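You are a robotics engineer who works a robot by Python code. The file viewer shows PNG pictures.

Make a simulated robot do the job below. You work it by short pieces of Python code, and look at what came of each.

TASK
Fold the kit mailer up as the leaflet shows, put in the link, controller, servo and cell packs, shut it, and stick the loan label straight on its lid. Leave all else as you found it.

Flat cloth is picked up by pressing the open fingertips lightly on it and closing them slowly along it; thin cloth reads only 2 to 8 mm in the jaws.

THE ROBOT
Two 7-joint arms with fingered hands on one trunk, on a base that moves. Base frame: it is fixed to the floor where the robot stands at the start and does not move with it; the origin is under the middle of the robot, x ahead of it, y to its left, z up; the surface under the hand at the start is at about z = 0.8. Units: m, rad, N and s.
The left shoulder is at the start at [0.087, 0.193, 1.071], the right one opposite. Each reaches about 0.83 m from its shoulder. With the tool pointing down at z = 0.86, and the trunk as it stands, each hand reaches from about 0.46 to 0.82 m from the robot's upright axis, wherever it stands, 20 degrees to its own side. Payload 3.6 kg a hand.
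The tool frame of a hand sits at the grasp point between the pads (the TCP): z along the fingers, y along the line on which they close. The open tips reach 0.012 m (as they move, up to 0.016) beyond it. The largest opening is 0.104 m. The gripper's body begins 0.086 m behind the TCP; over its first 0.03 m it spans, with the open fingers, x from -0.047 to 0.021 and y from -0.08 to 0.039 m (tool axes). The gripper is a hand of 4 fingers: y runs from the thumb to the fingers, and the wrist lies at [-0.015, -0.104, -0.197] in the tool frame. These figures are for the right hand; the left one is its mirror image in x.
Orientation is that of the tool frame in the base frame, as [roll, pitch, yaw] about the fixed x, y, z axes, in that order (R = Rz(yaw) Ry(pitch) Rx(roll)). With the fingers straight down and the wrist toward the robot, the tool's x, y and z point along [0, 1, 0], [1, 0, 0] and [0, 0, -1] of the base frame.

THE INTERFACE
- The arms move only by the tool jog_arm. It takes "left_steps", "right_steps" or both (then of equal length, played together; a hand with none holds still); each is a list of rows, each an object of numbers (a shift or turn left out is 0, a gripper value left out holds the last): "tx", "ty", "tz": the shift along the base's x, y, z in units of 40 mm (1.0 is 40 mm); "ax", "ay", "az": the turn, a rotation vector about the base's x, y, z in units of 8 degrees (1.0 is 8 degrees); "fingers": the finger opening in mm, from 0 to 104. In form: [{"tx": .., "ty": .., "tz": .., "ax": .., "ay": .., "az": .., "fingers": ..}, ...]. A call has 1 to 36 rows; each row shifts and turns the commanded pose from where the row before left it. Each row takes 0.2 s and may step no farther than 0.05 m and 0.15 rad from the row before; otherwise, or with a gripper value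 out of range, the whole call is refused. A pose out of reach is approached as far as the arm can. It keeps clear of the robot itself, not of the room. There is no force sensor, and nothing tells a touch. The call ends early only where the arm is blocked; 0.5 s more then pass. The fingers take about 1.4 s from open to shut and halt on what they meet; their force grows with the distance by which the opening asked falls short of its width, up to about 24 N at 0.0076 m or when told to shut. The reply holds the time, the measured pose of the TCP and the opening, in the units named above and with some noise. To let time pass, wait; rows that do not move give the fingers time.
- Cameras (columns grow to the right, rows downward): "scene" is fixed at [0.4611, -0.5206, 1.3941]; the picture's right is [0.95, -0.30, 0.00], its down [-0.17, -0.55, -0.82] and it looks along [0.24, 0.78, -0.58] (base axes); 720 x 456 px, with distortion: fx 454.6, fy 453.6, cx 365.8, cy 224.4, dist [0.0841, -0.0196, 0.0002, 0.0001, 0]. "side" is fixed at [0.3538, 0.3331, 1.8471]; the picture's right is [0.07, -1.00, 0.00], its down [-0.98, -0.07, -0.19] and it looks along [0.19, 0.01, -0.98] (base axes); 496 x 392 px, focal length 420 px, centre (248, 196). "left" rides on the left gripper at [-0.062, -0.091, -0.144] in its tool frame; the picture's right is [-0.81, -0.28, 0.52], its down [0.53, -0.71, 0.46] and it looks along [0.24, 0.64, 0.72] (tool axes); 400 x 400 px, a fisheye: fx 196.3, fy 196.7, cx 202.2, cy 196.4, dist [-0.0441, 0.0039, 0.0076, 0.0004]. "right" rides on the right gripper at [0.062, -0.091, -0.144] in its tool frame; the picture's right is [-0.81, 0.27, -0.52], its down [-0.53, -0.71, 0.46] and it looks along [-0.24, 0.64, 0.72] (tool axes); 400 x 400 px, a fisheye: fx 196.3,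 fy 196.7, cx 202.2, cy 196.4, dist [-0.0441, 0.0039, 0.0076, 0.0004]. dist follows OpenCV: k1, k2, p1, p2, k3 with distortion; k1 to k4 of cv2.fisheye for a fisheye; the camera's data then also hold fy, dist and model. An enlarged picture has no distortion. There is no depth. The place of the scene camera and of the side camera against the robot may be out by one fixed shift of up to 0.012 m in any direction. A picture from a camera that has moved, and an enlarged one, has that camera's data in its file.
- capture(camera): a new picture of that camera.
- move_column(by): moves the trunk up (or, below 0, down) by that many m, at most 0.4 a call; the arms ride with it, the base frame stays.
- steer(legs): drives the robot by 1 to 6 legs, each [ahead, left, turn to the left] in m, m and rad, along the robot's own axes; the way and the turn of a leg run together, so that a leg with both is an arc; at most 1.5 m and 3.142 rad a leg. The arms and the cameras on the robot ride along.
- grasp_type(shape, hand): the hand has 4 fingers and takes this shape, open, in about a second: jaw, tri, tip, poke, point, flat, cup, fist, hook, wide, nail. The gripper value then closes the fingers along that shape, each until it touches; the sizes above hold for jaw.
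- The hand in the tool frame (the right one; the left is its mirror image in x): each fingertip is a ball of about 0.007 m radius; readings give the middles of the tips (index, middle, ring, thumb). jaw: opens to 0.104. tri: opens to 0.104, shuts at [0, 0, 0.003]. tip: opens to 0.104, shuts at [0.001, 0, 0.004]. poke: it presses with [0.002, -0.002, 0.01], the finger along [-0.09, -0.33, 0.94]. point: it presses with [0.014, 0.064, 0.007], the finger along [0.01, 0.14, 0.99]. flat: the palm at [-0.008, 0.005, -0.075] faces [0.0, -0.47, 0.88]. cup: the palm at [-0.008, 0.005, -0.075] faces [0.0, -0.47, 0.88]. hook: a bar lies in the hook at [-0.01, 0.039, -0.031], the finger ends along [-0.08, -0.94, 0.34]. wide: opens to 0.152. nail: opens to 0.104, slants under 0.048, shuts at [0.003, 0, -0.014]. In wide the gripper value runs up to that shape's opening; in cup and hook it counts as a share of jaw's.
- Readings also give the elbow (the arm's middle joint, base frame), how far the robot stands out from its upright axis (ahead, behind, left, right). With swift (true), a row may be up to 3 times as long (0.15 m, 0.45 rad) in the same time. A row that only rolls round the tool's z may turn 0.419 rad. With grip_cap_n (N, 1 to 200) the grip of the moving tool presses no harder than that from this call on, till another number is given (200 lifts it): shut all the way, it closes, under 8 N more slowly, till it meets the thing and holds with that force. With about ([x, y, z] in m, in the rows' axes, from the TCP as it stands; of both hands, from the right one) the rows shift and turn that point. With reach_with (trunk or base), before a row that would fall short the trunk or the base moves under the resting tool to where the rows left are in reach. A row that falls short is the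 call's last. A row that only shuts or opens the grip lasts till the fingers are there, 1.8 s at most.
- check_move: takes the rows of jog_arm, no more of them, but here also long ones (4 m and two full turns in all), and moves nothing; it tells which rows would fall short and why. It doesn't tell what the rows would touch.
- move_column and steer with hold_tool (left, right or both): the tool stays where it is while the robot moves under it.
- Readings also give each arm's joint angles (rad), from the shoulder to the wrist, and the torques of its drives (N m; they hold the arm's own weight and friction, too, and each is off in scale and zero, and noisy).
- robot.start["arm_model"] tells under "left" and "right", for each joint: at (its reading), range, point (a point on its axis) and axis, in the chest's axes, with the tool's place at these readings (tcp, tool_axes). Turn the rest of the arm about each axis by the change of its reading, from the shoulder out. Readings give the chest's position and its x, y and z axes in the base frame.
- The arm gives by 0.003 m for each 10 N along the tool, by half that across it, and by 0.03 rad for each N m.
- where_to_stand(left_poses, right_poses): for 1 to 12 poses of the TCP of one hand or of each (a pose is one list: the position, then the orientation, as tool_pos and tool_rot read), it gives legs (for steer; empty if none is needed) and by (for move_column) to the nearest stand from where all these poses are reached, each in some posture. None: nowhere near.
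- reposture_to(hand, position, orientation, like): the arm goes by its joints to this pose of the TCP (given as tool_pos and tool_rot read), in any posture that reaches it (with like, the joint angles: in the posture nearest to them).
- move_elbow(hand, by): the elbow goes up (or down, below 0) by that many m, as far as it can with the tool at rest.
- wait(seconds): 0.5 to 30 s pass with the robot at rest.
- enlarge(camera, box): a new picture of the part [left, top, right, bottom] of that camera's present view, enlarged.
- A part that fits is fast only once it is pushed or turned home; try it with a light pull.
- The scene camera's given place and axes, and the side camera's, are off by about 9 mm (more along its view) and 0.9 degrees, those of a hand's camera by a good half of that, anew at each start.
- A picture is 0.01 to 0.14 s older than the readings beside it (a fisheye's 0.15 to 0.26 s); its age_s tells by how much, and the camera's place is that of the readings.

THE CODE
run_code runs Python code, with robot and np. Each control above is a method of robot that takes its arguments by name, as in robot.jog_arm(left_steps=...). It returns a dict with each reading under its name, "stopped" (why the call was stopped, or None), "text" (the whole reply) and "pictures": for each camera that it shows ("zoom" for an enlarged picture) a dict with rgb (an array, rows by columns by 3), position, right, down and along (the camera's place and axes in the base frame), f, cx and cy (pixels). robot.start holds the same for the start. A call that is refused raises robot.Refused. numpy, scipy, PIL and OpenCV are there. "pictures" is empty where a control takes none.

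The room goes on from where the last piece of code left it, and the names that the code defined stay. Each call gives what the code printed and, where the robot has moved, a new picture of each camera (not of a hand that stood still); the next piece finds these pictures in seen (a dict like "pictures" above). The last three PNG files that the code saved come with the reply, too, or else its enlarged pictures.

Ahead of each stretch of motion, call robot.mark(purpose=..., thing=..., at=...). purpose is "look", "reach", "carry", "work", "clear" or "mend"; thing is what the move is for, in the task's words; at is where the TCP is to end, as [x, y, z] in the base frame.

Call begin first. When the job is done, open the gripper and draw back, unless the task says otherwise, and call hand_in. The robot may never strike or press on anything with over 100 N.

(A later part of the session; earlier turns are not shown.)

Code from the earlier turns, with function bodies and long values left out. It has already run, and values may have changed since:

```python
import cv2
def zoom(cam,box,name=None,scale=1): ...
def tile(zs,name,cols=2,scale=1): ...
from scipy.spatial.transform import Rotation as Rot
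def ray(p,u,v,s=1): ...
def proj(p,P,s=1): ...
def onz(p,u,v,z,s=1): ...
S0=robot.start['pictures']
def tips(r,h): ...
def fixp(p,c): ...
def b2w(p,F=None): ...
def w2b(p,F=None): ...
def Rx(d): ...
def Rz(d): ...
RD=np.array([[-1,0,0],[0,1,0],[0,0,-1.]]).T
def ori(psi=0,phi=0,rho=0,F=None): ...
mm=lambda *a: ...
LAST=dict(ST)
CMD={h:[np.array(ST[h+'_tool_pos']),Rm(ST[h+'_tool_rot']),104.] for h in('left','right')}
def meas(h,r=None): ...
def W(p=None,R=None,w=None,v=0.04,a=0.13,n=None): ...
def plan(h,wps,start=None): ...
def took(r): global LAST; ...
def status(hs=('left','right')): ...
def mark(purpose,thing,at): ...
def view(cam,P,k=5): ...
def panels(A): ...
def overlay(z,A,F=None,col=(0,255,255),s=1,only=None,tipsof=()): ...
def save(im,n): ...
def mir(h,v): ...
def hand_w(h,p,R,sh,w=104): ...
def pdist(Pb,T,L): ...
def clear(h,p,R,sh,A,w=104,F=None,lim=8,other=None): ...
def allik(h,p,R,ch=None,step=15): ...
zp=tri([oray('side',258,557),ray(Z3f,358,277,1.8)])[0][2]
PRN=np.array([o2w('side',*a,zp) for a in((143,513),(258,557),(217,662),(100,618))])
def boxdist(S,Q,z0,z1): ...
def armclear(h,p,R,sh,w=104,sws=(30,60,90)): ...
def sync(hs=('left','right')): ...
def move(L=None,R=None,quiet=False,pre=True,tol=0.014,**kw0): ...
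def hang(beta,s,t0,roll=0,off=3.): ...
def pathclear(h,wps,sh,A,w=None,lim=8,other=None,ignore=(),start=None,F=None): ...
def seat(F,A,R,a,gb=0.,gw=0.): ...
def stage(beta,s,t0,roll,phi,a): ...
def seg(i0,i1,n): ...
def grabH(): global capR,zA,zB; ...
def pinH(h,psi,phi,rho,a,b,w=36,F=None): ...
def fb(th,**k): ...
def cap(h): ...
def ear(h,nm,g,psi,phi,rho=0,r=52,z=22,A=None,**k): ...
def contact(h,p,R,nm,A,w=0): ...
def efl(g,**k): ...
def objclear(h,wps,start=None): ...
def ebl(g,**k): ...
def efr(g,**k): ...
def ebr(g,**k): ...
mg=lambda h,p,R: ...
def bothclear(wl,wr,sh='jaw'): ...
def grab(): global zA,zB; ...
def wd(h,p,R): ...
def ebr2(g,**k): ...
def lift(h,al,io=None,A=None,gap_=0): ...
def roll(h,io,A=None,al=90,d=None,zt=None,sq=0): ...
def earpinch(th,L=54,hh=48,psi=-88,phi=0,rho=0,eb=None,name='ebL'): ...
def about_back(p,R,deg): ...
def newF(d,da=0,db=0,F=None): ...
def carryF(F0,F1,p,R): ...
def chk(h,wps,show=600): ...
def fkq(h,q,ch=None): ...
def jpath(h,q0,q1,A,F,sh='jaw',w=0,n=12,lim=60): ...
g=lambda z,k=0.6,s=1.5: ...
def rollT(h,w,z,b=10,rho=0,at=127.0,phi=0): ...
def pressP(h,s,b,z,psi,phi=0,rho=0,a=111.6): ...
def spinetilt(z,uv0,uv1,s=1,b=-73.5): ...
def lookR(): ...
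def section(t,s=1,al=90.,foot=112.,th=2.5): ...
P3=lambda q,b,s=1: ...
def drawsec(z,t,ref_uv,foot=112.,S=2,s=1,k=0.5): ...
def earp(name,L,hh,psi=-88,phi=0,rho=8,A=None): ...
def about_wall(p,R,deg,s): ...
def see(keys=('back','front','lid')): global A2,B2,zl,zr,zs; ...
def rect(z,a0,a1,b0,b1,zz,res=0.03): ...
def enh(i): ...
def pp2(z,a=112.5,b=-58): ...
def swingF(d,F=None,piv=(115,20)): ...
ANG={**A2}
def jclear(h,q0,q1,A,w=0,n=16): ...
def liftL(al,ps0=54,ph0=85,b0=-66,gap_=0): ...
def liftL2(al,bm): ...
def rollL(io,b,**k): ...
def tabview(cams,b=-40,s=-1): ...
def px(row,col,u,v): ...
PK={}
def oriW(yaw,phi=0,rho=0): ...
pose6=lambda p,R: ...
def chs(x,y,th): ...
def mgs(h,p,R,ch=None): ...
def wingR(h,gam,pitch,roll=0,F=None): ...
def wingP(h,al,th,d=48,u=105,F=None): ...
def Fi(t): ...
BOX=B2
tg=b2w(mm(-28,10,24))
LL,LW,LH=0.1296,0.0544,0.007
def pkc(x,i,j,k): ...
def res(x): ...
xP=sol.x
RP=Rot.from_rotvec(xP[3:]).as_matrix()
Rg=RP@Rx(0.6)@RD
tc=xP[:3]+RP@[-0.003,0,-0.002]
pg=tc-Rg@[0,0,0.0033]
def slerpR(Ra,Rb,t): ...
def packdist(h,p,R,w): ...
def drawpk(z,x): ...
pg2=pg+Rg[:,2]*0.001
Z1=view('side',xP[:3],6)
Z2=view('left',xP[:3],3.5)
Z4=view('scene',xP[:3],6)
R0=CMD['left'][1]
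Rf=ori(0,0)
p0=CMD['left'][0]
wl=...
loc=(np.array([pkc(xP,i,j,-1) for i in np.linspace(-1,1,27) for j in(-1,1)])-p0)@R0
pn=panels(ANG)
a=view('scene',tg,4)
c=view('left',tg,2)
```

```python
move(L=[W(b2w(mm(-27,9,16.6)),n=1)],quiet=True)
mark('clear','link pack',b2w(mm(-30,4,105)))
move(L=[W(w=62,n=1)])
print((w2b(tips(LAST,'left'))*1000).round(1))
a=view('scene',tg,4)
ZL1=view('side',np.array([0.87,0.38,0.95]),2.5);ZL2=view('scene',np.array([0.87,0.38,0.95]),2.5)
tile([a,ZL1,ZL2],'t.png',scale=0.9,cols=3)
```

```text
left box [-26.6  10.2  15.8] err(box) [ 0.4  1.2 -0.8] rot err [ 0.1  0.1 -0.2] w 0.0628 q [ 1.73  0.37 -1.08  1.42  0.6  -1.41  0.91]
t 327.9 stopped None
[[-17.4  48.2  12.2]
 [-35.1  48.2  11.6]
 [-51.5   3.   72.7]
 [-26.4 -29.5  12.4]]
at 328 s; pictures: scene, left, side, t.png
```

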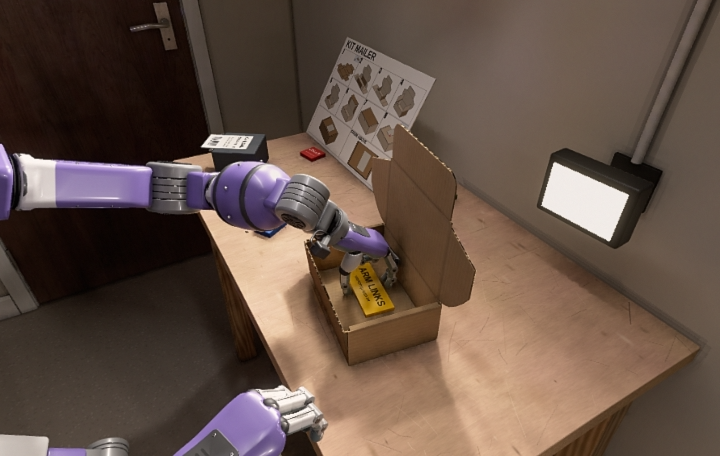

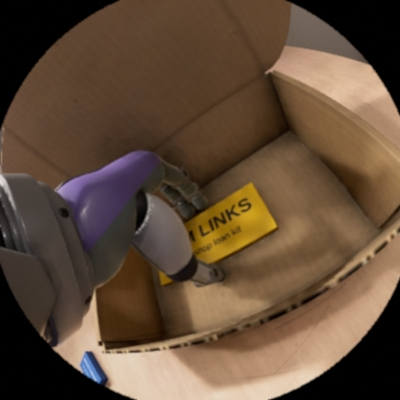

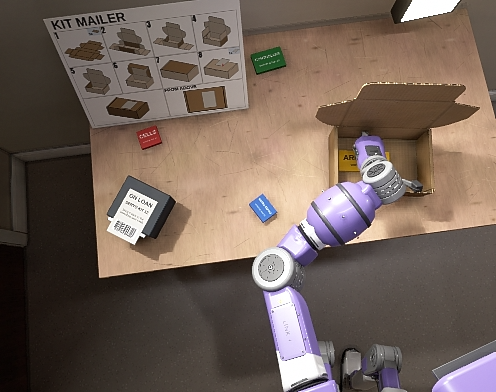

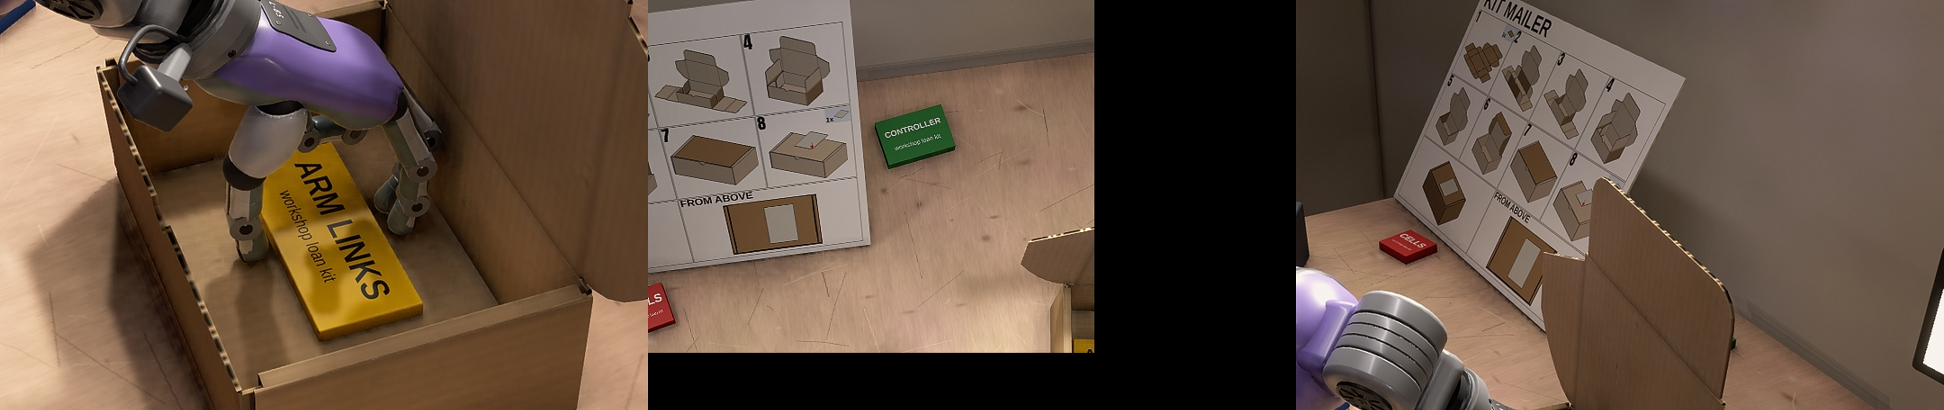

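```python
q=lambda u,v,c:(u/0.9-720*c,v/0.9)
o1,d1=ray(ZL1,*q(870,245,1));o2,d2=ray(ZL1,*q(848,0,1));nrm=np.cross(d1,d2)
o3,d3=ray(ZL2,*q(1686,77,2));LT=o3+d3*((o1-o3)@nrm)/(d3@nrm);LBt=onz(ZL1,*q(870,245,1),0.803);LBl=onz(ZL2,*q(1395,196,2),0.803)
print(LT.round(3),LBt.round(3),LBl.round(3))
e1=LBl-LBt;e2=LT-LBt;l1=np.linalg.norm(e1);e1/=l1;e2-=e1*(e2@e1);l2=np.linalg.norm(e2);e2/=l2;e3=np.cross(e1,e2);print(l1,l2,e2)
def leafdist(S):
    d=S-LBt;u=d@e1;v=d@e2;return 1000*np.sqrt(np.maximum(0,np.maximum(-u,u-l1))**2+np.maximum(0,np.maximum(-v,v-l2))**2+(d@e3)**2)
def leafclear(h,p,R,w,ch=None,sws=(30,60,90)):
    S,r_,g_=hand_w(h,p,R,'jaw',w);r_=r_.copy();wi=np.where(g_==21)[0][-1];r_[wi]=58;d=leafdist(S)-r_;out=[(round(d.min()),int(g_[d.argmin()]))]
    for s in allik(h,p,R,ch):
        if s[0] in sws and s[2][5]<0:
            A_=np.linspace(S[wi],s[3],9)[2:];out.append((s[0],round(float(leafdist(A_).min()-62)),round(float(boxdist(A_,PRN,0.8,zp).min()-62))))
    return out
cC=np.r_[PK['ctrl']['c'][:2],0.812]
for st in[(0.2,0,0),(0.21,-0.03,0)]:
  for hd_,dx,rho in[(20.6,0,0),(20.6,0.01,0),(25,0.01,0),(20.6,0.01,3)]:
    R=oriW(hd_,0,rho);p=cC+Rz(20.6)@[0,-dx,0];print(st,hd_,dx,rho,leafclear('left',p,R,72,chs(*st)),mgs('left',p,R,chs(*st)))
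cS=np.r_[PK['cells']['c'][:2],0.812]
for hd_ in(24,-66):
  for st in[(0.2,0,0),(0.12,0,0),(0.1,0.06,0)]: print('cells',hd_,st,leafclear('left',cS,oriW(hd_),60,chs(*st)),mgs('left',cS,oriW(hd_),chs(*st)),armclear('left',cS,oriW(hd_),'jaw',60)[:1])
```

```text
[0.943 0.408 1.065] [0.795 0.378 0.803] [0.715 0.794 0.803]
0.4241305801611628 0.3023742190353844 [0.4893 0.0949 0.8669]
(0.2, 0, 0) 20.6 0 0 [(29, 21), (30, 85, 197), (60, 85, 175), (90, 89, 193), (90, 89, 193)] (0.89, 0.7)
(0.2, 0, 0) 20.6 0.01 0 [(38, 21), (30, 88, 203), (60, 87, 181), (90, 90, 198), (90, 90, 198)] (0.88, 0.7)
(0.2, 0, 0) 25 0.01 0 [(43, 21), (30, 91, 208), (60, 90, 185), (90, 93, 202), (90, 93, 202)] (0.87, 0.75)
(0.2, 0, 0) 20.6 0.01 3 [(45, 21), (30, 91, 210), (60, 90, 188), (90, 93, 204), (90, 93, 204)] (0.86, 0.71)
(0.21, -0.03, 0) 20.6 0 0 [(29, 21), (30, 86, 211), (60, 87, 186), (90, 91, 203), (90, 91, 203)] (0.91, 0.65)
(0.21, -0.03, 0) 20.6 0.01 0 [(38, 21), (30, 89, 216), (60, 89, 192), (90, 92, 207), (90, 92, 207)] (0.9, 0.66)
(0.21, -0.03, 0) 25 0.01 0 [(43, 21), (30, 93, 220), (60, 91, 195), (90, 95, 211), (90, 95, 211)] (0.9, 0.7)
(0.21, -0.03, 0) 20.6 0.01 3 [(45, 21), (30, 93, 222), (60, 92, 198), (90, 95, 213), (90, 95, 213)] (0.89, 0.67)
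cells 24 (0.2, 0, 0) [(6, 0), (30, 214, 32), (60, 228, 54), (90, 239, 81)] (1.1, 0.24) [('hand-printer', 63)]
cells 24 (0.12, 0, 0) [(6, 0), (30, 223, 55), (60, 231, 67), (90, 237, 81)] (0.8, 0.2) [('hand-printer', 63)]
cells 24 (0.1, 0.06, 0) [(6, 0), (30, 221, 37), (60, 232, 57), (90, 240, 81)] (1.05, 0.24) [('hand-printer', 63)]
cells -66 (0.2, 0, 0) [(9, 2)] (-1, -1) [('hand-printer', 80)]
cells -66 (0.12, 0, 0) [(9, 2)] (-1, -1) [('hand-printer', 80)]
cells -66 (0.1, 0.06, 0) [(9, 2)] (-1, -1) [('hand-printer', 80)]
at 328 s; pictures: none, as the robot has not moved
```

```python
pre=np.array([0.575,0.29,0.93]);Rpre=oriW(0,0)
wl=[W(b2w(mm(-27,9,34)),v=0.02),W(b2w(mm(-29,2,75))),W(b2w(mm(-45,-12,112))),W(b2w(mm(-130,-45,128)),ori(-3,0),w=68,v=0.048),W(pre,Rpre,w=72,v=0.045)]
pathclear('left',wl,'jaw',ANG,lim=12)
for dx in(0,0.06,0.12,0.19,0.22): print(dx,clear('left',pre+[dx,0,0],Rpre,'jaw',ANG,w=72,lim=70),leafclear('left',pre+[dx,0,0],Rpre,72,chs(dx,0,0),sws=(60,)),clear('right',CMD['right'][0]+[dx,0,0],CMD['right'][1],'jaw',ANG,w=30,lim=70))
move(L=wl)
print(LAST['robot x, y, heading'],LAST['left_elbow'],LAST['right_elbow'])
```

```text
left worst {'back': (7.5, (11,), 0), 'lid': (8.0, (11,), 0)}
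0 {} [(218, 2), (60, 411, 192)] {}
0.06 {('wingL', 10): 66.9} [(169, 2), (60, 360, 157)] {}
0.12 {('wingL', 0): 60.8, ('wingL', 10): 52.5, ('wingL', 20): 51.6} [(124, 2), (60, 309, 133)] {}
0.19 {('wingL', 3): 64.5, ('wingL', 20): 61.7, ('wingL', 13): 50.0} [(80, 2), (60, 250, 113)] {}
0.22 {('tuck', 22): 64.1, ('wingL', 3): 69.2, ('wingL', 13): 56.0, ('wingL', 22): 64.8} [(70, 2), (60, 224, 105)] {}
left box [-252.6  -72.8  131. ] err(box) [-0.2  1.   1. ] rot err [0.3 0.2 0.1] w 0.0731 q [ 1.67  1.04 -0.74  1.87  1.03 -1.49  0.62]
t 330.4 stopped None
[-0.0012, 0.0044, 0.002] [0.2511, 0.4528, 1.004] [0.0647, -0.4643, 0.9203]
at 330 s; pictures: scene, left, side
```

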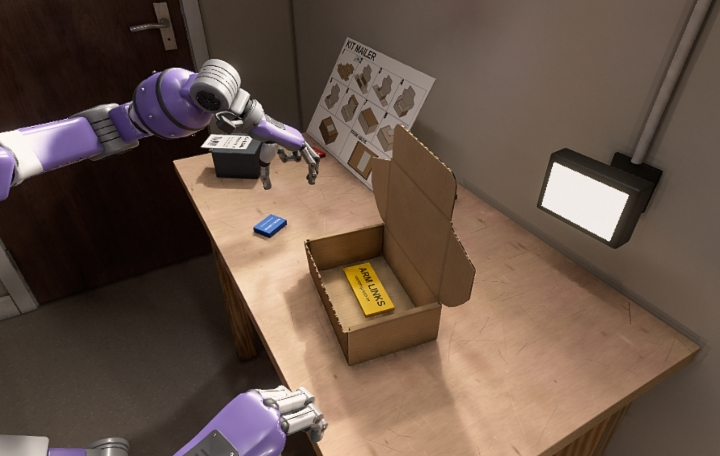

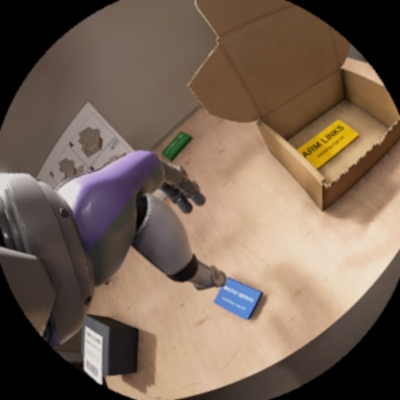

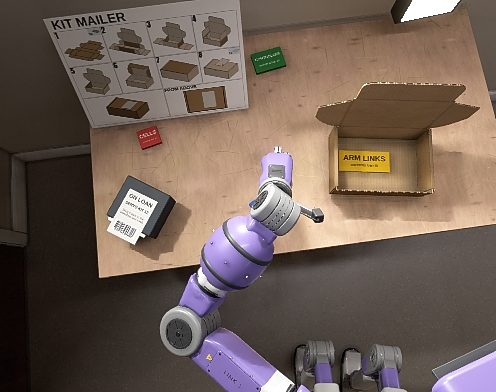

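```python
ps=fixp(S0['side'],'side');pc=fixp(S0['scene'],'scene')
print('toes',onz(ps,320,341,0.03).round(2),onz(ps,382,343,0.03).round(2),'leg',onz(pc,243,361,0.0).round(2),onz(pc,256,357,0.0).round(2))
toes=max(onz(ps,320,341,0.03)[0],onz(ps,382,343,0.03)[0])
assert toes+0.19<0.43
mark('reach','controller pack',cC)
old={h:(CMD[h][0]-meas(h)[0],CMD[h][1]@meas(h)[1].T) for h in CMD}
r=robot.steer(legs=[[0.185,0,0]]);took(r);print(r['stopped'],LAST['robot x, y, heading'],LAST['chest position'],LAST['time'])
sync();status()
a=view('scene',meas('left')[0],5);b=view('side',meas('left')[0],5)
tile([overlay(z,ANG,only=['wingL','lid'],tipsof=['left']) for z in(a,b)],'t.png',scale=1.2)
```

```text
toes [0.11 0.04 0.03] [ 0.12 -0.22  0.03] leg [0.39 0.65 0.  ] [0.44 0.65 0.  ]
None [0.1815, 0.0006, -0.004] [0.2511, 0.0, 1.0837] 332.2
left box [-242.8  109.   129.6] err(box) [0. 0. 0.] rot err [0. 0. 0.] w 0.0731 q [ 1.68  1.04 -0.74  1.87  1.03 -1.5   0.62]
right box [287.1 -22.8 141.2] err(box) [0. 0. 0.] rot err [0. 0. 0.] w 0.0289 q [ 0.29  1.02  0.5   2.38  1.31 -0.78 -0.01]
t 332.2 stopped None
at 332 s; pictures: scene, right, left, side, t.png
```

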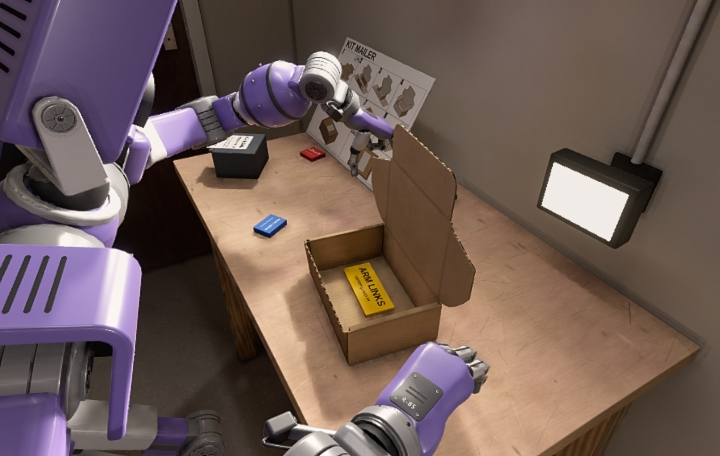

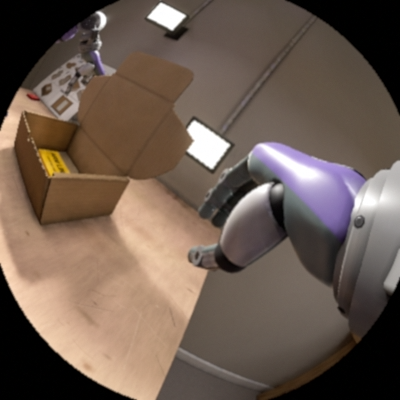

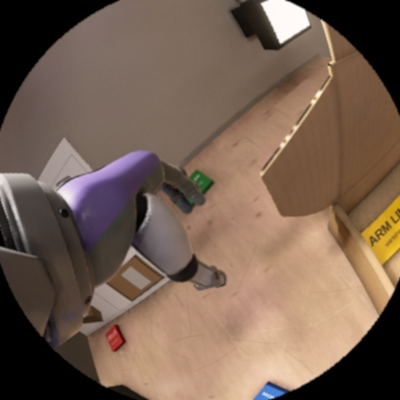

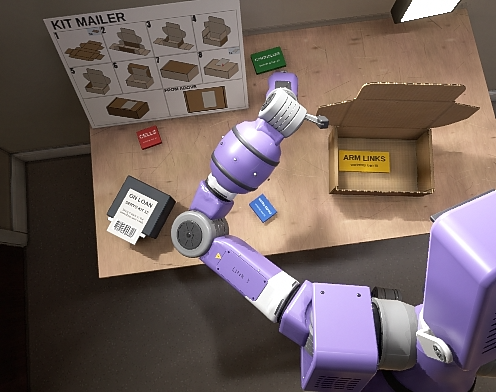

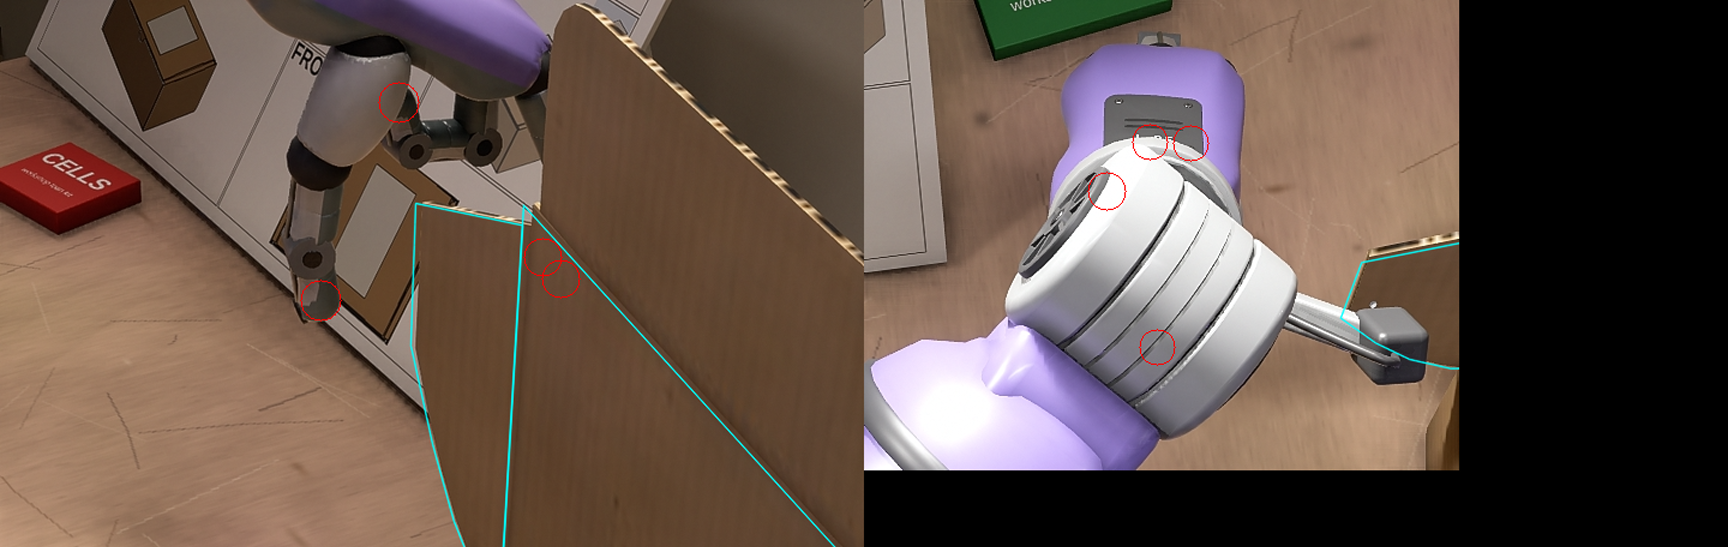

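```python
def armpanel(h,p,R,A,sws=(30,60,90),F=None):
    wr_=p+R@mir(h,[-.015,-.104,-.197]);pn=panels(A);out=[]
    for s in allik(h,p,R):
        if s[0] in sws and s[2][5]<0:
            A_=w2b(np.linspace(wr_,s[3],12),F)*1000;rr=np.array([52,55,62,64,62,55,48,45,45,48,52,55])
            out.append((s[0],round(min((pdist(A_,*pn[k])-rr).min() for k in pn))))
    return out
def swivel(h):
    s=allik(h,*meas(h),step=5);e=np.array(LAST[h+'_elbow']);return min(s,key=lambda x:np.linalg.norm(x[3]-e))[0]
ANG.update(back=89.5,lid=-1.5)
cC=np.r_[PK['ctrl']['c'][:2],0]+Rz(20.6)@[0,-0.002,0];RC=oriW(20.6,-0.6)
wl=[W([0.83,0.298,0.928],oriW(8,0),v=0.04),W([0.895,0.318,0.895],oriW(17,0)),W(cC+[-0.004,-0.001,0.85],RC,w=74,v=0.035),W(cC+[0,0,0.822],v=0.02)]
print(swivel('left'))
for p,R,w in plan('left',wl): print(p.round(3),clear('left',p,R,'jaw',ANG,w=w,lim=40),armpanel('left',p,R,ANG),leafclear('left',p,R,w,sws=()),mg('left',p,R),round(wd('left',p,R),3))
```

```text
65
[0.794 0.293 0.929] {} [(30, 87), (60, 104), (90, 104), (90, 104)] [(65, 2)] 0.65 0.438
[0.83  0.298 0.928] {} [(30, 70), (60, 90), (90, 98), (90, 98)] [(52, 12)] 0.66 0.472
[0.862 0.308 0.912] {} [(30, 53), (60, 73), (90, 87), (90, 87)] [(42, 12)] 0.71 0.502
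[0.895 0.318 0.895] {} [(30, 41), (60, 60), (90, 73), (90, 73)] [(31, 20)] 0.76 0.534
[0.915 0.324 0.872] {} [(30, 32), (60, 49), (90, 61), (90, 61)] [(29, 20)] 0.83 0.556
[0.935 0.33  0.85 ] {('table', 1): 38.3} [(30, 25), (60, 40), (90, 49), (90, 49)] [(32, 20)] 0.74 0.578
[0.937 0.33  0.836] {('table', 1): 24.3} [(30, 22), (60, 35), (90, 44)] [(34, 20)] 0.71 0.58
[0.939 0.331 0.822] {('table', 1): 10.3} [(30, 20), (60, 31), (90, 39)] [(32, 21)] 0.67 0.584
at 332 s; pictures: none, as the robot has not moved
```

```python
mark('reach','controller pack',cC+[0,0,0.811])
move(L=wl);print(swivel('left'))
Pc=np.r_[PK['ctrl']['c'][:2],0.8]
print(((tips(LAST,'left')-Pc)@Rz(20.6)*1000).round(1))
def drawbox(z,c,yaw,L,Wd,h,z0=0.8):
    im=overlay(z,{},only=['x'],tipsof=['left'])
    for zz in(z0,z0+h):
        Q=np.array([np.r_[c[:2],zz]+Rz(yaw)@[i*Wd/2,j*L/2,0] for i,j in((-1,-1),(1,-1),(1,1),(-1,1))]);cv2.polylines(im,[(proj(z,Q)*16).astype(np.int32)],True,(0,255,255),1,cv2.LINE_AA,4)
    return im
k=PK['ctrl'];a=view('left',Pc,3.5);b=view('side',Pc+[0,0,0.1],2.5)
tile([drawbox(a,k['c'],k['yaw'],k['L'],k['Wd'],k['h']),b],'t.png',scale=1.8)
```

```text
left box [-277.9  291.1   23.2] err(box) [0.3 0.1 1.2] rot err [-0.   0.2 -0.1] w 0.0747 q [ 1.85  0.47 -0.86  0.71  0.66 -1.13  0.51]
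t 334.4 stopped None
55
[[ 44.1 -10.7  18.4]
 [ 44.4   5.7  19.3]
 [ -6.1  22.9  79.1]
 [-44.4  -1.6  20.7]]
at 334 s; pictures: scene, left, side, t.png
```

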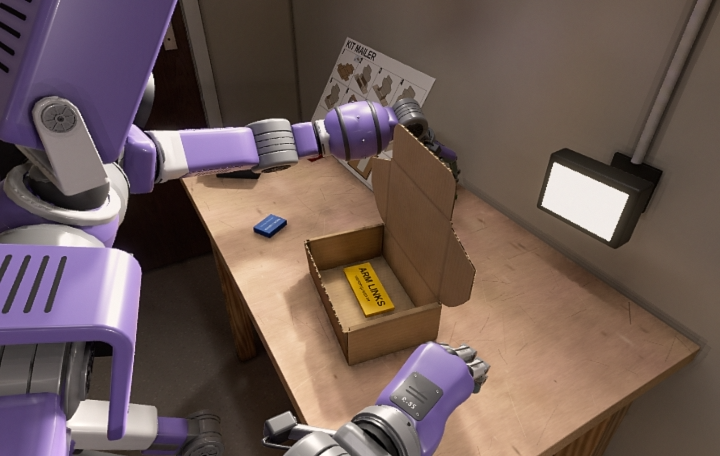

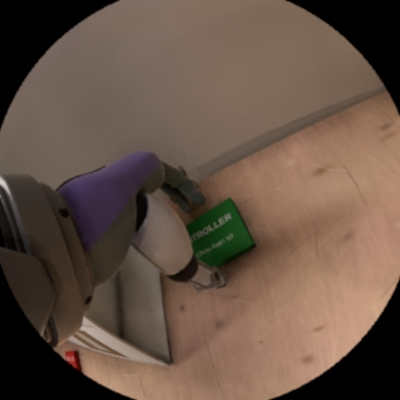

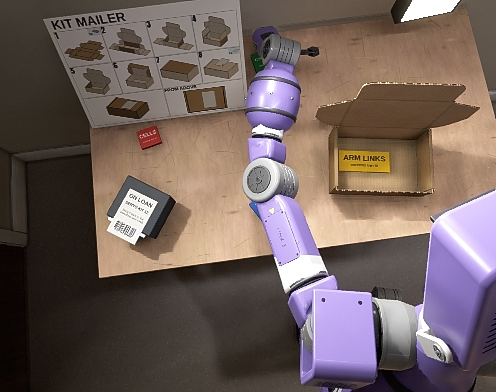

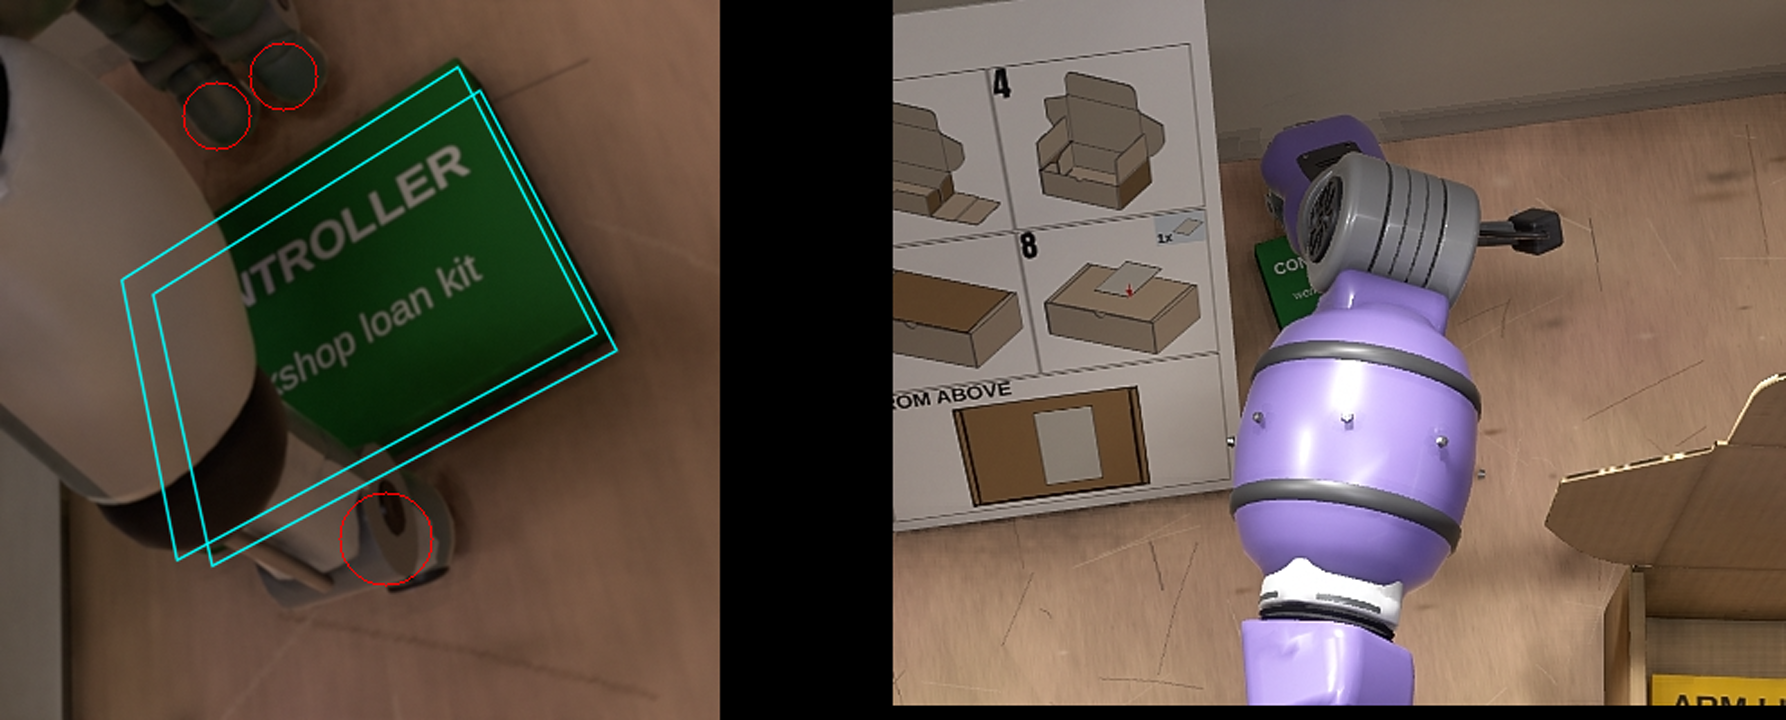

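```python
p=CMD['left'][0]+Rz(20.6)@[0.0008,0,-0.0128]
move(L=[W(p+[0,0,0.004],w=68,n=1),W(p,w=64,n=1)],quiet=True)
rel=lambda P,y:((tips(LAST,'left')-P)@Rz(y)*1000).round(1)[[0,1,3]].tolist()
print(rel(Pc,20.6))
move(L=[W(w=47,n=1)],quiet=True);print(rel(Pc,20.6),LAST['left_grip_width'])
BX=[170,180,270,280]
z0=zoom('left',BX)
mark('carry','controller pack',b2w(mm(-30,10,22)))
move(L=[W(p+[0,0,0.004],n=1),W(p+[0,0,0.009],n=1)],quiet=True);print(rel(Pc,20.6),LAST['left_grip_width'],LAST['time'])
z1=zoom('left',BX)
took(robot.wait(seconds=1.5));print(LAST['left_grip_width'],LAST['time'])
z2=zoom('left',BX)
def gmask(z):
    i=cv2.GaussianBlur(z['rgb'].astype(np.float32),(0,0),1.5);return i[...,1]-i[...,0]
def shift(za,zb,box):
    x0,y0,x1,y1=box;A_=za['rgb'][y0:y1,x0:x1].astype(np.float32).mean(2);B_=zb['rgb'][y0:y1,x0:x1].astype(np.float32).mean(2)
    return np.round(cv2.phaseCorrelate(cv2.GaussianBlur(A_,(0,0),1),cv2.GaussianBlur(B_,(0,0),1),cv2.createHanningWindow(A_.shape[::-1],cv2.CV_32F))[0],2)
print(shift(z0,z1,(100,100,300,260)),shift(z1,z2,(100,100,300,260)))
tile([g(z,0.6,1.5) for z in(z0,z1,z2)],'t.png',cols=3)
```

```text
[[37.7, -12.1, 6.6], [37.2, 6.0, 7.7], [-31.2, -2.7, 7.9]]
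[[36.2, -11.9, 7.4], [36.6, 5.6, 7.6], [-31.1, -2.7, 7.7]] 0.049
[[36.6, -10.4, 16.4], [37.0, 6.5, 15.1], [-30.3, -1.9, 16.2]] 0.0515 337.2
0.0512 338.7
[1.21 1.39] [-0.12  0.42]
at 339 s; pictures: scene, left, side, t.png
```

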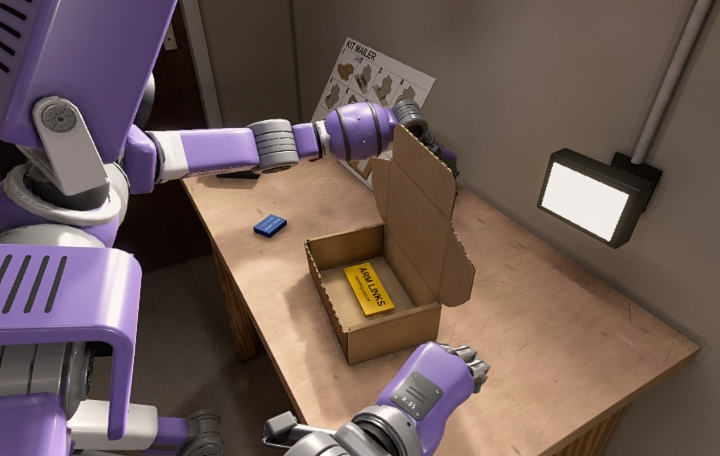

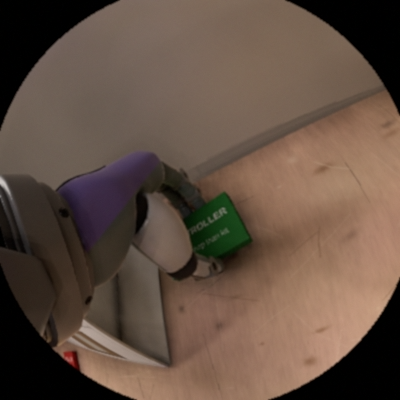

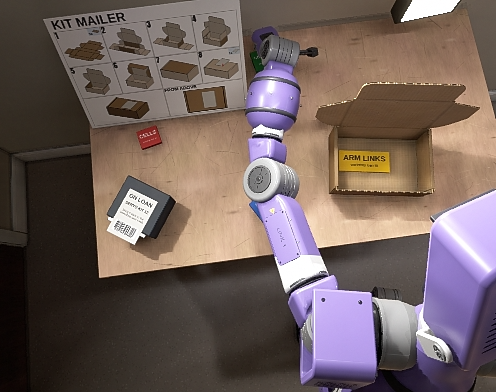

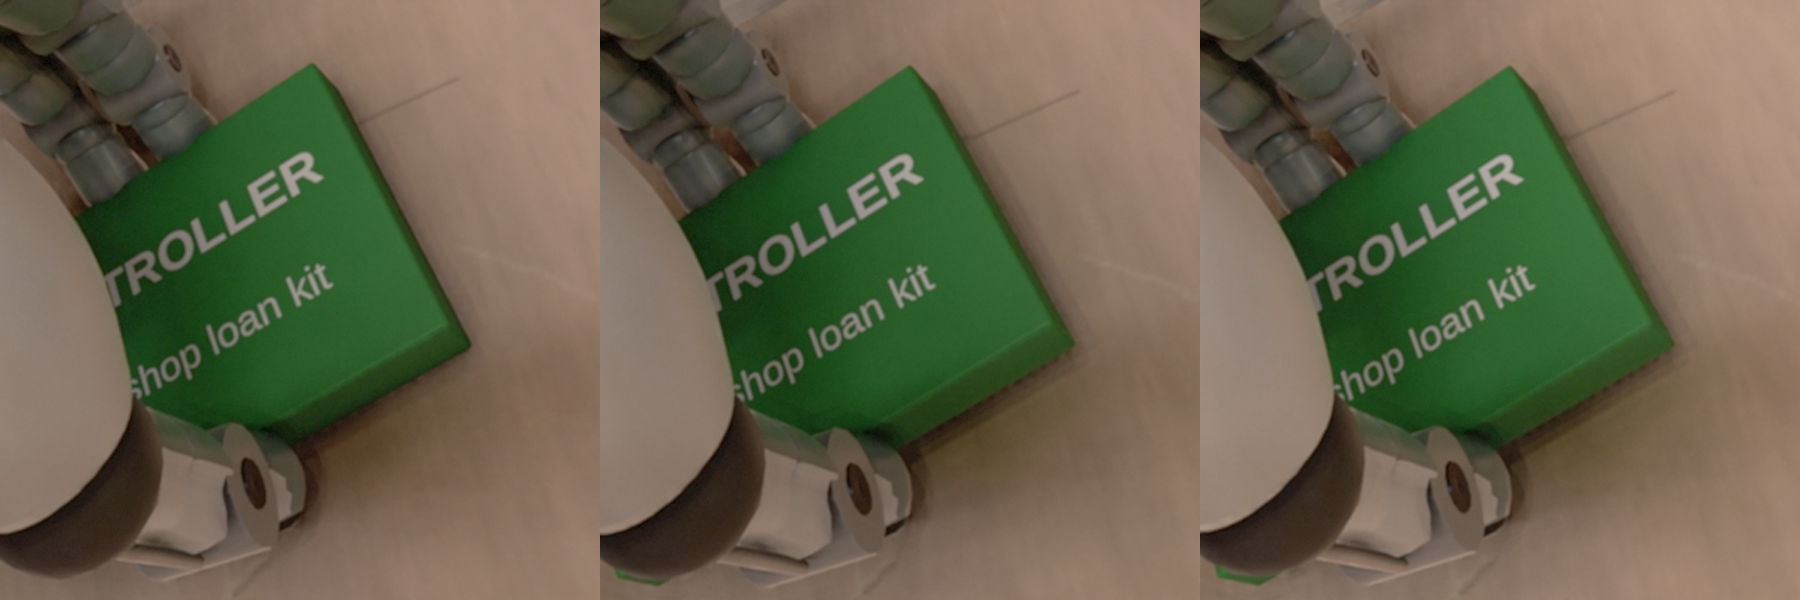

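```python
zt=view('side',b2w(mm(-28,9,10)),6)
def yellow(z,zz,fn):
    i=z['rgb'].astype(int);m=fn(i).astype(np.uint8);m=cv2.morphologyEx(m,cv2.MORPH_CLOSE,np.ones((9,9),np.uint8));cs,_=cv2.findContours(m,cv2.RETR_EXTERNAL,cv2.CHAIN_APPROX_NONE);c=max(cs,key=cv2.contourArea)[:,0]
    P=np.array([w2b(onz(z,u,v,zz))[:2]*1000 for u,v in c[::3]],np.float32);return cv2.minAreaRect(P)
print(yellow(zt,0.809,lambda i:(i[...,0]-i[...,2]>95)&(i[...,1]>0.68*i[...,0])))
p0=CMD['left'][0]
wl=[W(p0+[-0.008,-0.003,0.018],v=0.02),W([0.89,0.315,0.88],oriW(16,0),v=0.035),W([0.82,0.295,0.912],oriW(2,0)),W([0.73,0.28,0.918],oriW(-20,0)),W([0.665,0.235,0.918],oriW(-38,0)),W(b2w(mm(-110,0,118)),ori(-42,0)),W(b2w(mm(-55,4,112)),ori(-28,0),v=0.03),W(b2w(mm(-46,6,80)),ori(-12,0),v=0.03),W(b2w(mm(-46,6,45)),ori(0,0),v=0.025),W(b2w(mm(-46,6,25)),v=0.015)]
for p,R,w in plan('left',wl): print((w2b(p)*1000).round(),clear('left',p,R,'jaw',ANG,w=52,lim=25),armpanel('left',p,R,ANG,sws=(60,)),leafclear('left',p,R,52,sws=())[0][0],mg('left',p,R),round(wd('left',p,R),3))
save(zt['rgb'],'t.png') if 0 else tile([zt],'t.png',cols=1)
```

```text
((-25.41619873046875, 9.436258316040039), (55.164703369140625, 129.98081970214844), 89.20362854003906)
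[-276.  284.   36.] {('table', 1): 24.7} [(60, 36)] 34 0.78 0.575
[-270.  263.   58.] {} [(60, 43)] 31 0.84 0.551
[-264.  242.   80.] {} [(60, 53)] 33 0.79 0.528
[-256.  207.   96.] {} [(60, 68)] 46 0.75 0.494
[-247.  171.  112.] {} [(60, 89)] 58 0.72 0.463
[-244.  141.  114.] {} [(60, 101)] 72 0.74 0.438
[-240.  111.  116.] {} [(60, 116)] 91 0.7 0.416
[-236.   81.  118.] {} [(60, 132)] 113 0.61 0.396
[-222.   58.  118.] {('wingL', 10): 14.8, ('wingL', 20): 14.9} [(60, 137)] 138 0.53 0.379
[-208.   36.  118.] {('wingL', 0): 19.0, ('wingL', 10): -4.4, ('wingL', 11): 6.1, ('wingL', 12): 23.5, ('wingL', 20): 13.0} [(60, 143)] 164 0.47 0.363
[-194.   14.  118.] {('wingL', 2): 24.9, ('wingL', 10): 22.2, ('wingL', 11): 6.1, ('wingL', 12): 0.3, ('wingL', 20): 20.8} [(60, 148)] 191 0.4 0.347
[-166.    9.  118.] {('wingL', 1): 24.8, ('wingL', 2): 13.6, ('wingL', 11): 13.4, ('wingL', 12): 1.9, ('wingL', 20): 14.8} [(60, 139)] 214 0.36 0.336
[-138.    5.  118.] {('lid', 11): 22.1, ('lid', 12): 19.3, ('wingL', 2): 19.6, ('wingL', 11): 20.7, ('wingL', 12): 9.1, ('wingL', 20): 20.8} [(60, 134)] 239 0.32 0.327
[-110.    0.  118.] {('lid', 12): 15.6, ('wingL', 12): 16.8} [(60, 126)] 264 0.29 0.32
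[-82.   2. 115.] {('lid', 2): 24.8, ('lid', 11): 21.4, ('lid', 12): 12.6} [(60, 117)] 281 0.26 0.312
[-55.   4. 112.] {('lid', 2): 23.4, ('lid', 11): 17.3, ('lid', 12): 10.4} [(60, 114)] 299 0.25 0.309
[-52.   5. 101.] {('lid', 2): 23.3, ('lid', 11): 15.3, ('lid', 12): 9.8} [(60, 117)] 295 0.24 0.306
[-49.   5.  91.] {('lid', 2): 23.6, ('lid', 10): 23.7, ('lid', 11): 13.6, ('lid', 12): 9.8} [(60, 112)] 292 0.23 0.304
[-46.   6.  80.] {('back', 2): 24.2, ('back', 11): 19.6, ('back', 12): 18.5, ('lid', 2): 24.2, ('lid', 10): 21.0, ('lid', 11): 12.4, ('lid', 12): 10.1} [(60, 100)] 289 0.23 0.304
[-46.   6.  62.] {('back', 10): 20.6, ('back', 11): 15.3, ('back', 12): 14.7, ('lid', 10): 19.0, ('lid', 11): 12.1, ('lid', 12): 11.7} [(60, 84)] 281 0.23 0.304
[-46.   6.  45.] {('back', 10): 17.8, ('back', 11): 13.0, ('back', 12): 14.7, ('lid', 10): 17.4, ('lid', 11): 12.4, ('lid', 12): 13.8} [(60, 69)] 274 0.24 0.307
[-46.   6.  35.] {('base', 0): 22.8, ('base', 1): 21.8, ('base', 3): 23.2, ('back', 10): 17.2, ('back', 11): 12.1, ('back', 12): 13.5, ('lid', 10): 17.6, ('lid', 11): 12.5, ('lid', 12): 13.5, ('table', 1): 23.8} [(60, 62)] 272 0.25 0.308
[-46.   6.  25.] {('base', 0): 12.8, ('base', 1): 11.8, ('base', 2): 16.0, ('base', 3): 13.2, ('base', 13): 21.7, ('back', 10): 17.1, ('back', 11): 12.1, ('back', 12): 13.4, ('lid', 10): 20.6, ('lid', 11): 16.1, ('lid', 12): 16.2, ('table', 1): 13.8} [(60, 55)] 270 0.25 0.309
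at 339 s; pictures: t.png
```

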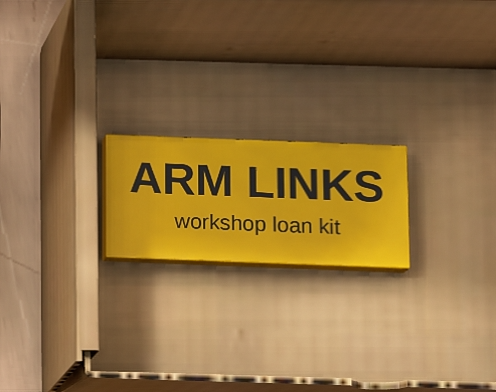

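```python
wl=[W(p0+[-0.008,-0.003,0.018],v=0.02),W([0.89,0.315,0.875],oriW(16,0),v=0.035),W(b2w(mm(-255,170,100)),ori(0,0)),W(b2w(mm(-256,70,106)),ori(-22,0)),W(b2w(mm(-232,0,112)),ori(-42,0)),W(b2w(mm(-175,-22,116)),ori(-48,0)),W(b2w(mm(-110,-12,116)),ori(-44,0)),W(b2w(mm(-58,0,110)),ori(-30,0),v=0.03),W(b2w(mm(-46,4,80)),ori(-12,0),v=0.03),W(b2w(mm(-45,5,45)),ori(-1,0),v=0.025),W(b2w(mm(-45,5,25)),v=0.015)]
seq=plan('left',wl);m=[min(list(clear('left',p,R,'jaw',ANG,w=52,lim=40).values())+[40]) for p,R,w in seq]
print(np.round(m),[mg('left',p,R) for p,R,w in seq],min(leafclear('left',p,R,52,sws=())[0][0] for p,R,w in seq),[armpanel('left',p,R,ANG,sws=(60,)) for p,R,w in seq[:6]])
assert min(m[1:15])>=15 and min(m)>9
move(L=wl);print(LAST['left_grip_width'],(w2b(tips(LAST,'left'))*1000).round(1))
a=view('scene',tg,4);c=view('left',tg,2)
tile([a,c],'t.png',scale=1.2,cols=2)
```

```text
[25. 40. 40. 36. 34. 40. 40. 40. 36. 28. 34. 24. 34. 25. 28. 21. 14. 13. 12. 12. 13. 13. 13. 12.] [0.78, 0.84, 0.8, 0.77, 0.74, 0.76, 0.68, 0.59, 0.52, 0.47, 0.41, 0.35, 0.3, 0.27, 0.26, 0.24, 0.24, 0.23, 0.22, 0.22, 0.22, 0.24, 0.24, 0.25] 32 [[(60, 36)], [(60, 42)], [(60, 50)], [(60, 66)], [(60, 85)], [(60, 101)]]
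left box [-45.4   5.7  26. ] err(box) [-0.4  0.7  1. ] rot err [-0.1 -0.1  0. ] w 0.0514 q [ 1.55  0.67 -1.07  2.27  0.6  -1.78  1.26]
t 343.8 stopped None
0.0514 [[-36.   40.6  22. ]
 [-53.4  40.9  21.9]
 [-70.2   1.8  90.5]
 [-46.1 -26.6  22.6]]
at 344 s; pictures: scene, left, side, t.png
```

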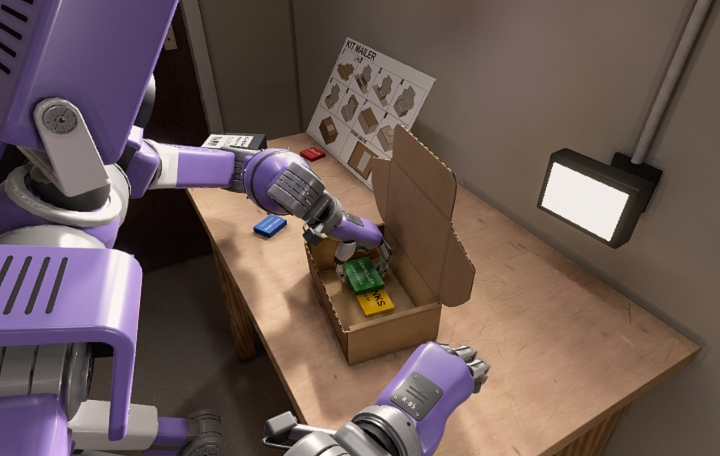

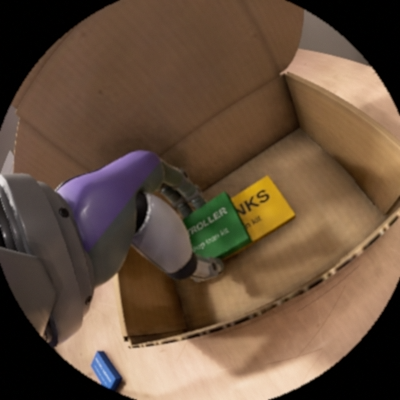

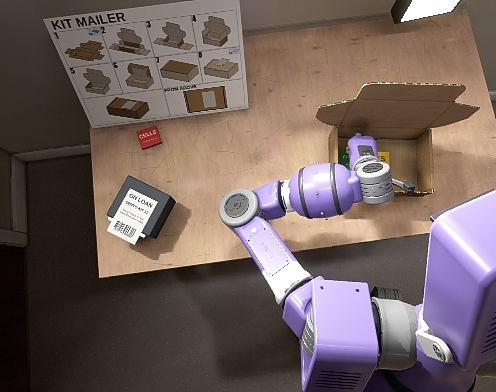

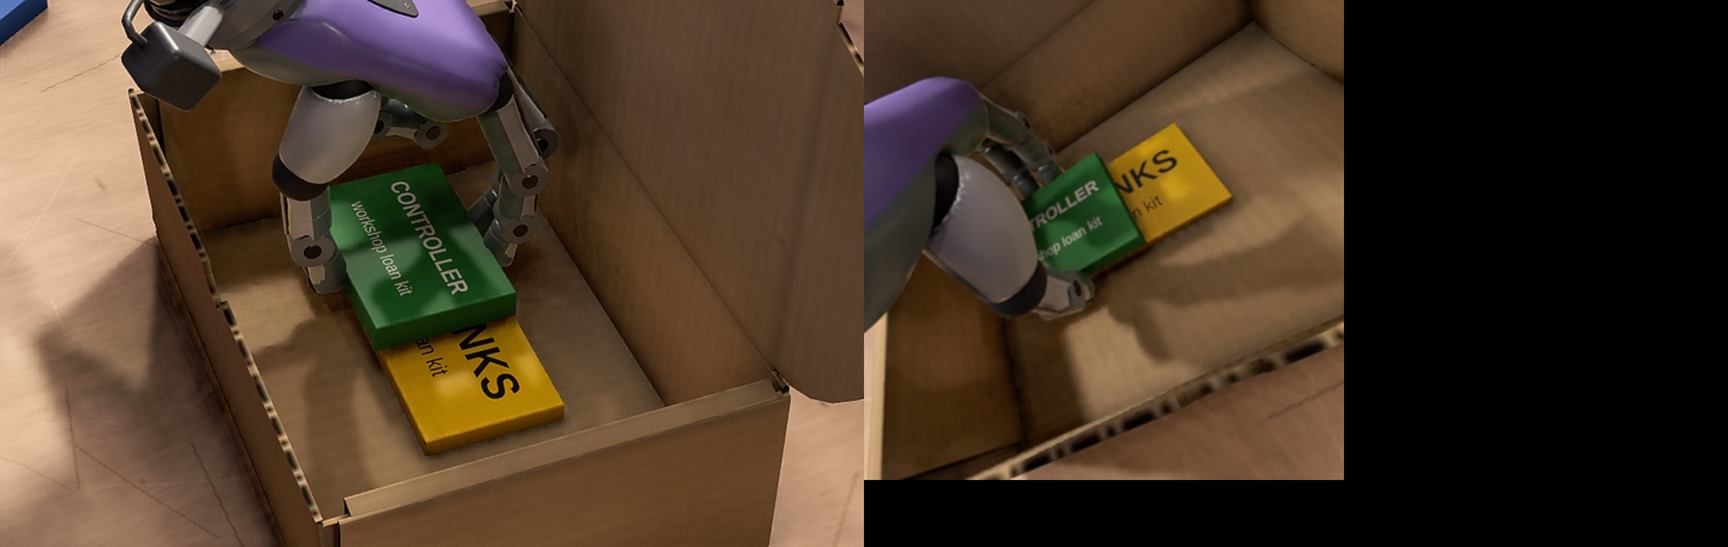

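```python
move(L=[W(b2w(mm(-45,5.5,20.3)),n=1)],quiet=True)
mark('clear','controller pack',b2w(mm(-55,0,108)))
move(L=[W(w=63,n=1)],quiet=True);print((w2b(tips(LAST,'left'))*1000).round(1)[[0,1,3]])
k=PK['servo'];cS=np.r_[k['c'][:2],0];RS=oriW(k['yaw'],-0.3)
wl=[W(b2w(mm(-45,4,42)),v=0.022),W(b2w(mm(-47,1,80)),ori(-10,0)),W(b2w(mm(-62,-8,110)),ori(-28,0)),W(b2w(mm(-130,-36,116)),ori(-50,0),v=0.045),W(b2w(mm(-215,-84,100)),ori(-54,0),v=0.045),W(cS+[0.008,-0.012,0.86],RS,w=62),W(cS+[0,0,0.838],v=0.03),W(cS+[0,0,0.824],v=0.02)]
seq=plan('left',wl);m=[min(list(clear('left',p,R,'jaw',ANG,w=w,lim=40).values())+[40]) for p,R,w in seq]
print(np.round(m),[mg('left',p,R) for p,R,w in seq],armclear('left',cS+[0,0,0.812],RS,'jaw',60))
assert min(m)>8
mark('reach','servo pack',cS+[0,0,0.811])
move(L=wl);Ps=cS+[0,0,0.8];print(rel(Ps,k['yaw']))
a=view('left',Ps,3.5);b=view('scene',Ps,6)
tile([drawbox(z,k['c'],k['yaw'],k['L'],k['Wd'],k['h']) for z in(a,b)],'t.png',scale=1.3)
```

```text
[[-35.4  43.7  18.5]
 [-52.6  44.2  18. ]
 [-45.  -35.4  19.4]]
[12. 13. 14. 16. 18. 21. 22. 27. 24. 20. 33. 40. 40. 40. 27. 13.] [0.23, 0.22, 0.21, 0.2, 0.19, 0.2, 0.19, 0.19, 0.22, 0.19, 0.18, 0.18, 0.18, 0.2, 0.22, 0.22] [('hand-printer', 140), ('servo', 7), (30, 132, 36), (60, 132, 100), (90, 137, 145), (90, 137, 145)]
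left box [-288.6 -120.3   24.7] err(box) [-1.7  0.3  0.7] rot err [ 0.  -0.  -0.2] w 0.0621 q [ 1.31  1.94 -1.1   2.29  2.03 -0.58 -0.76]
t 349.5 stopped None
[[36.8, -7.7, 20.2], [36.6, 9.8, 20.3], [-39.3, 1.0, 22.6]]
at 350 s; pictures: scene, left, side, t.png
```

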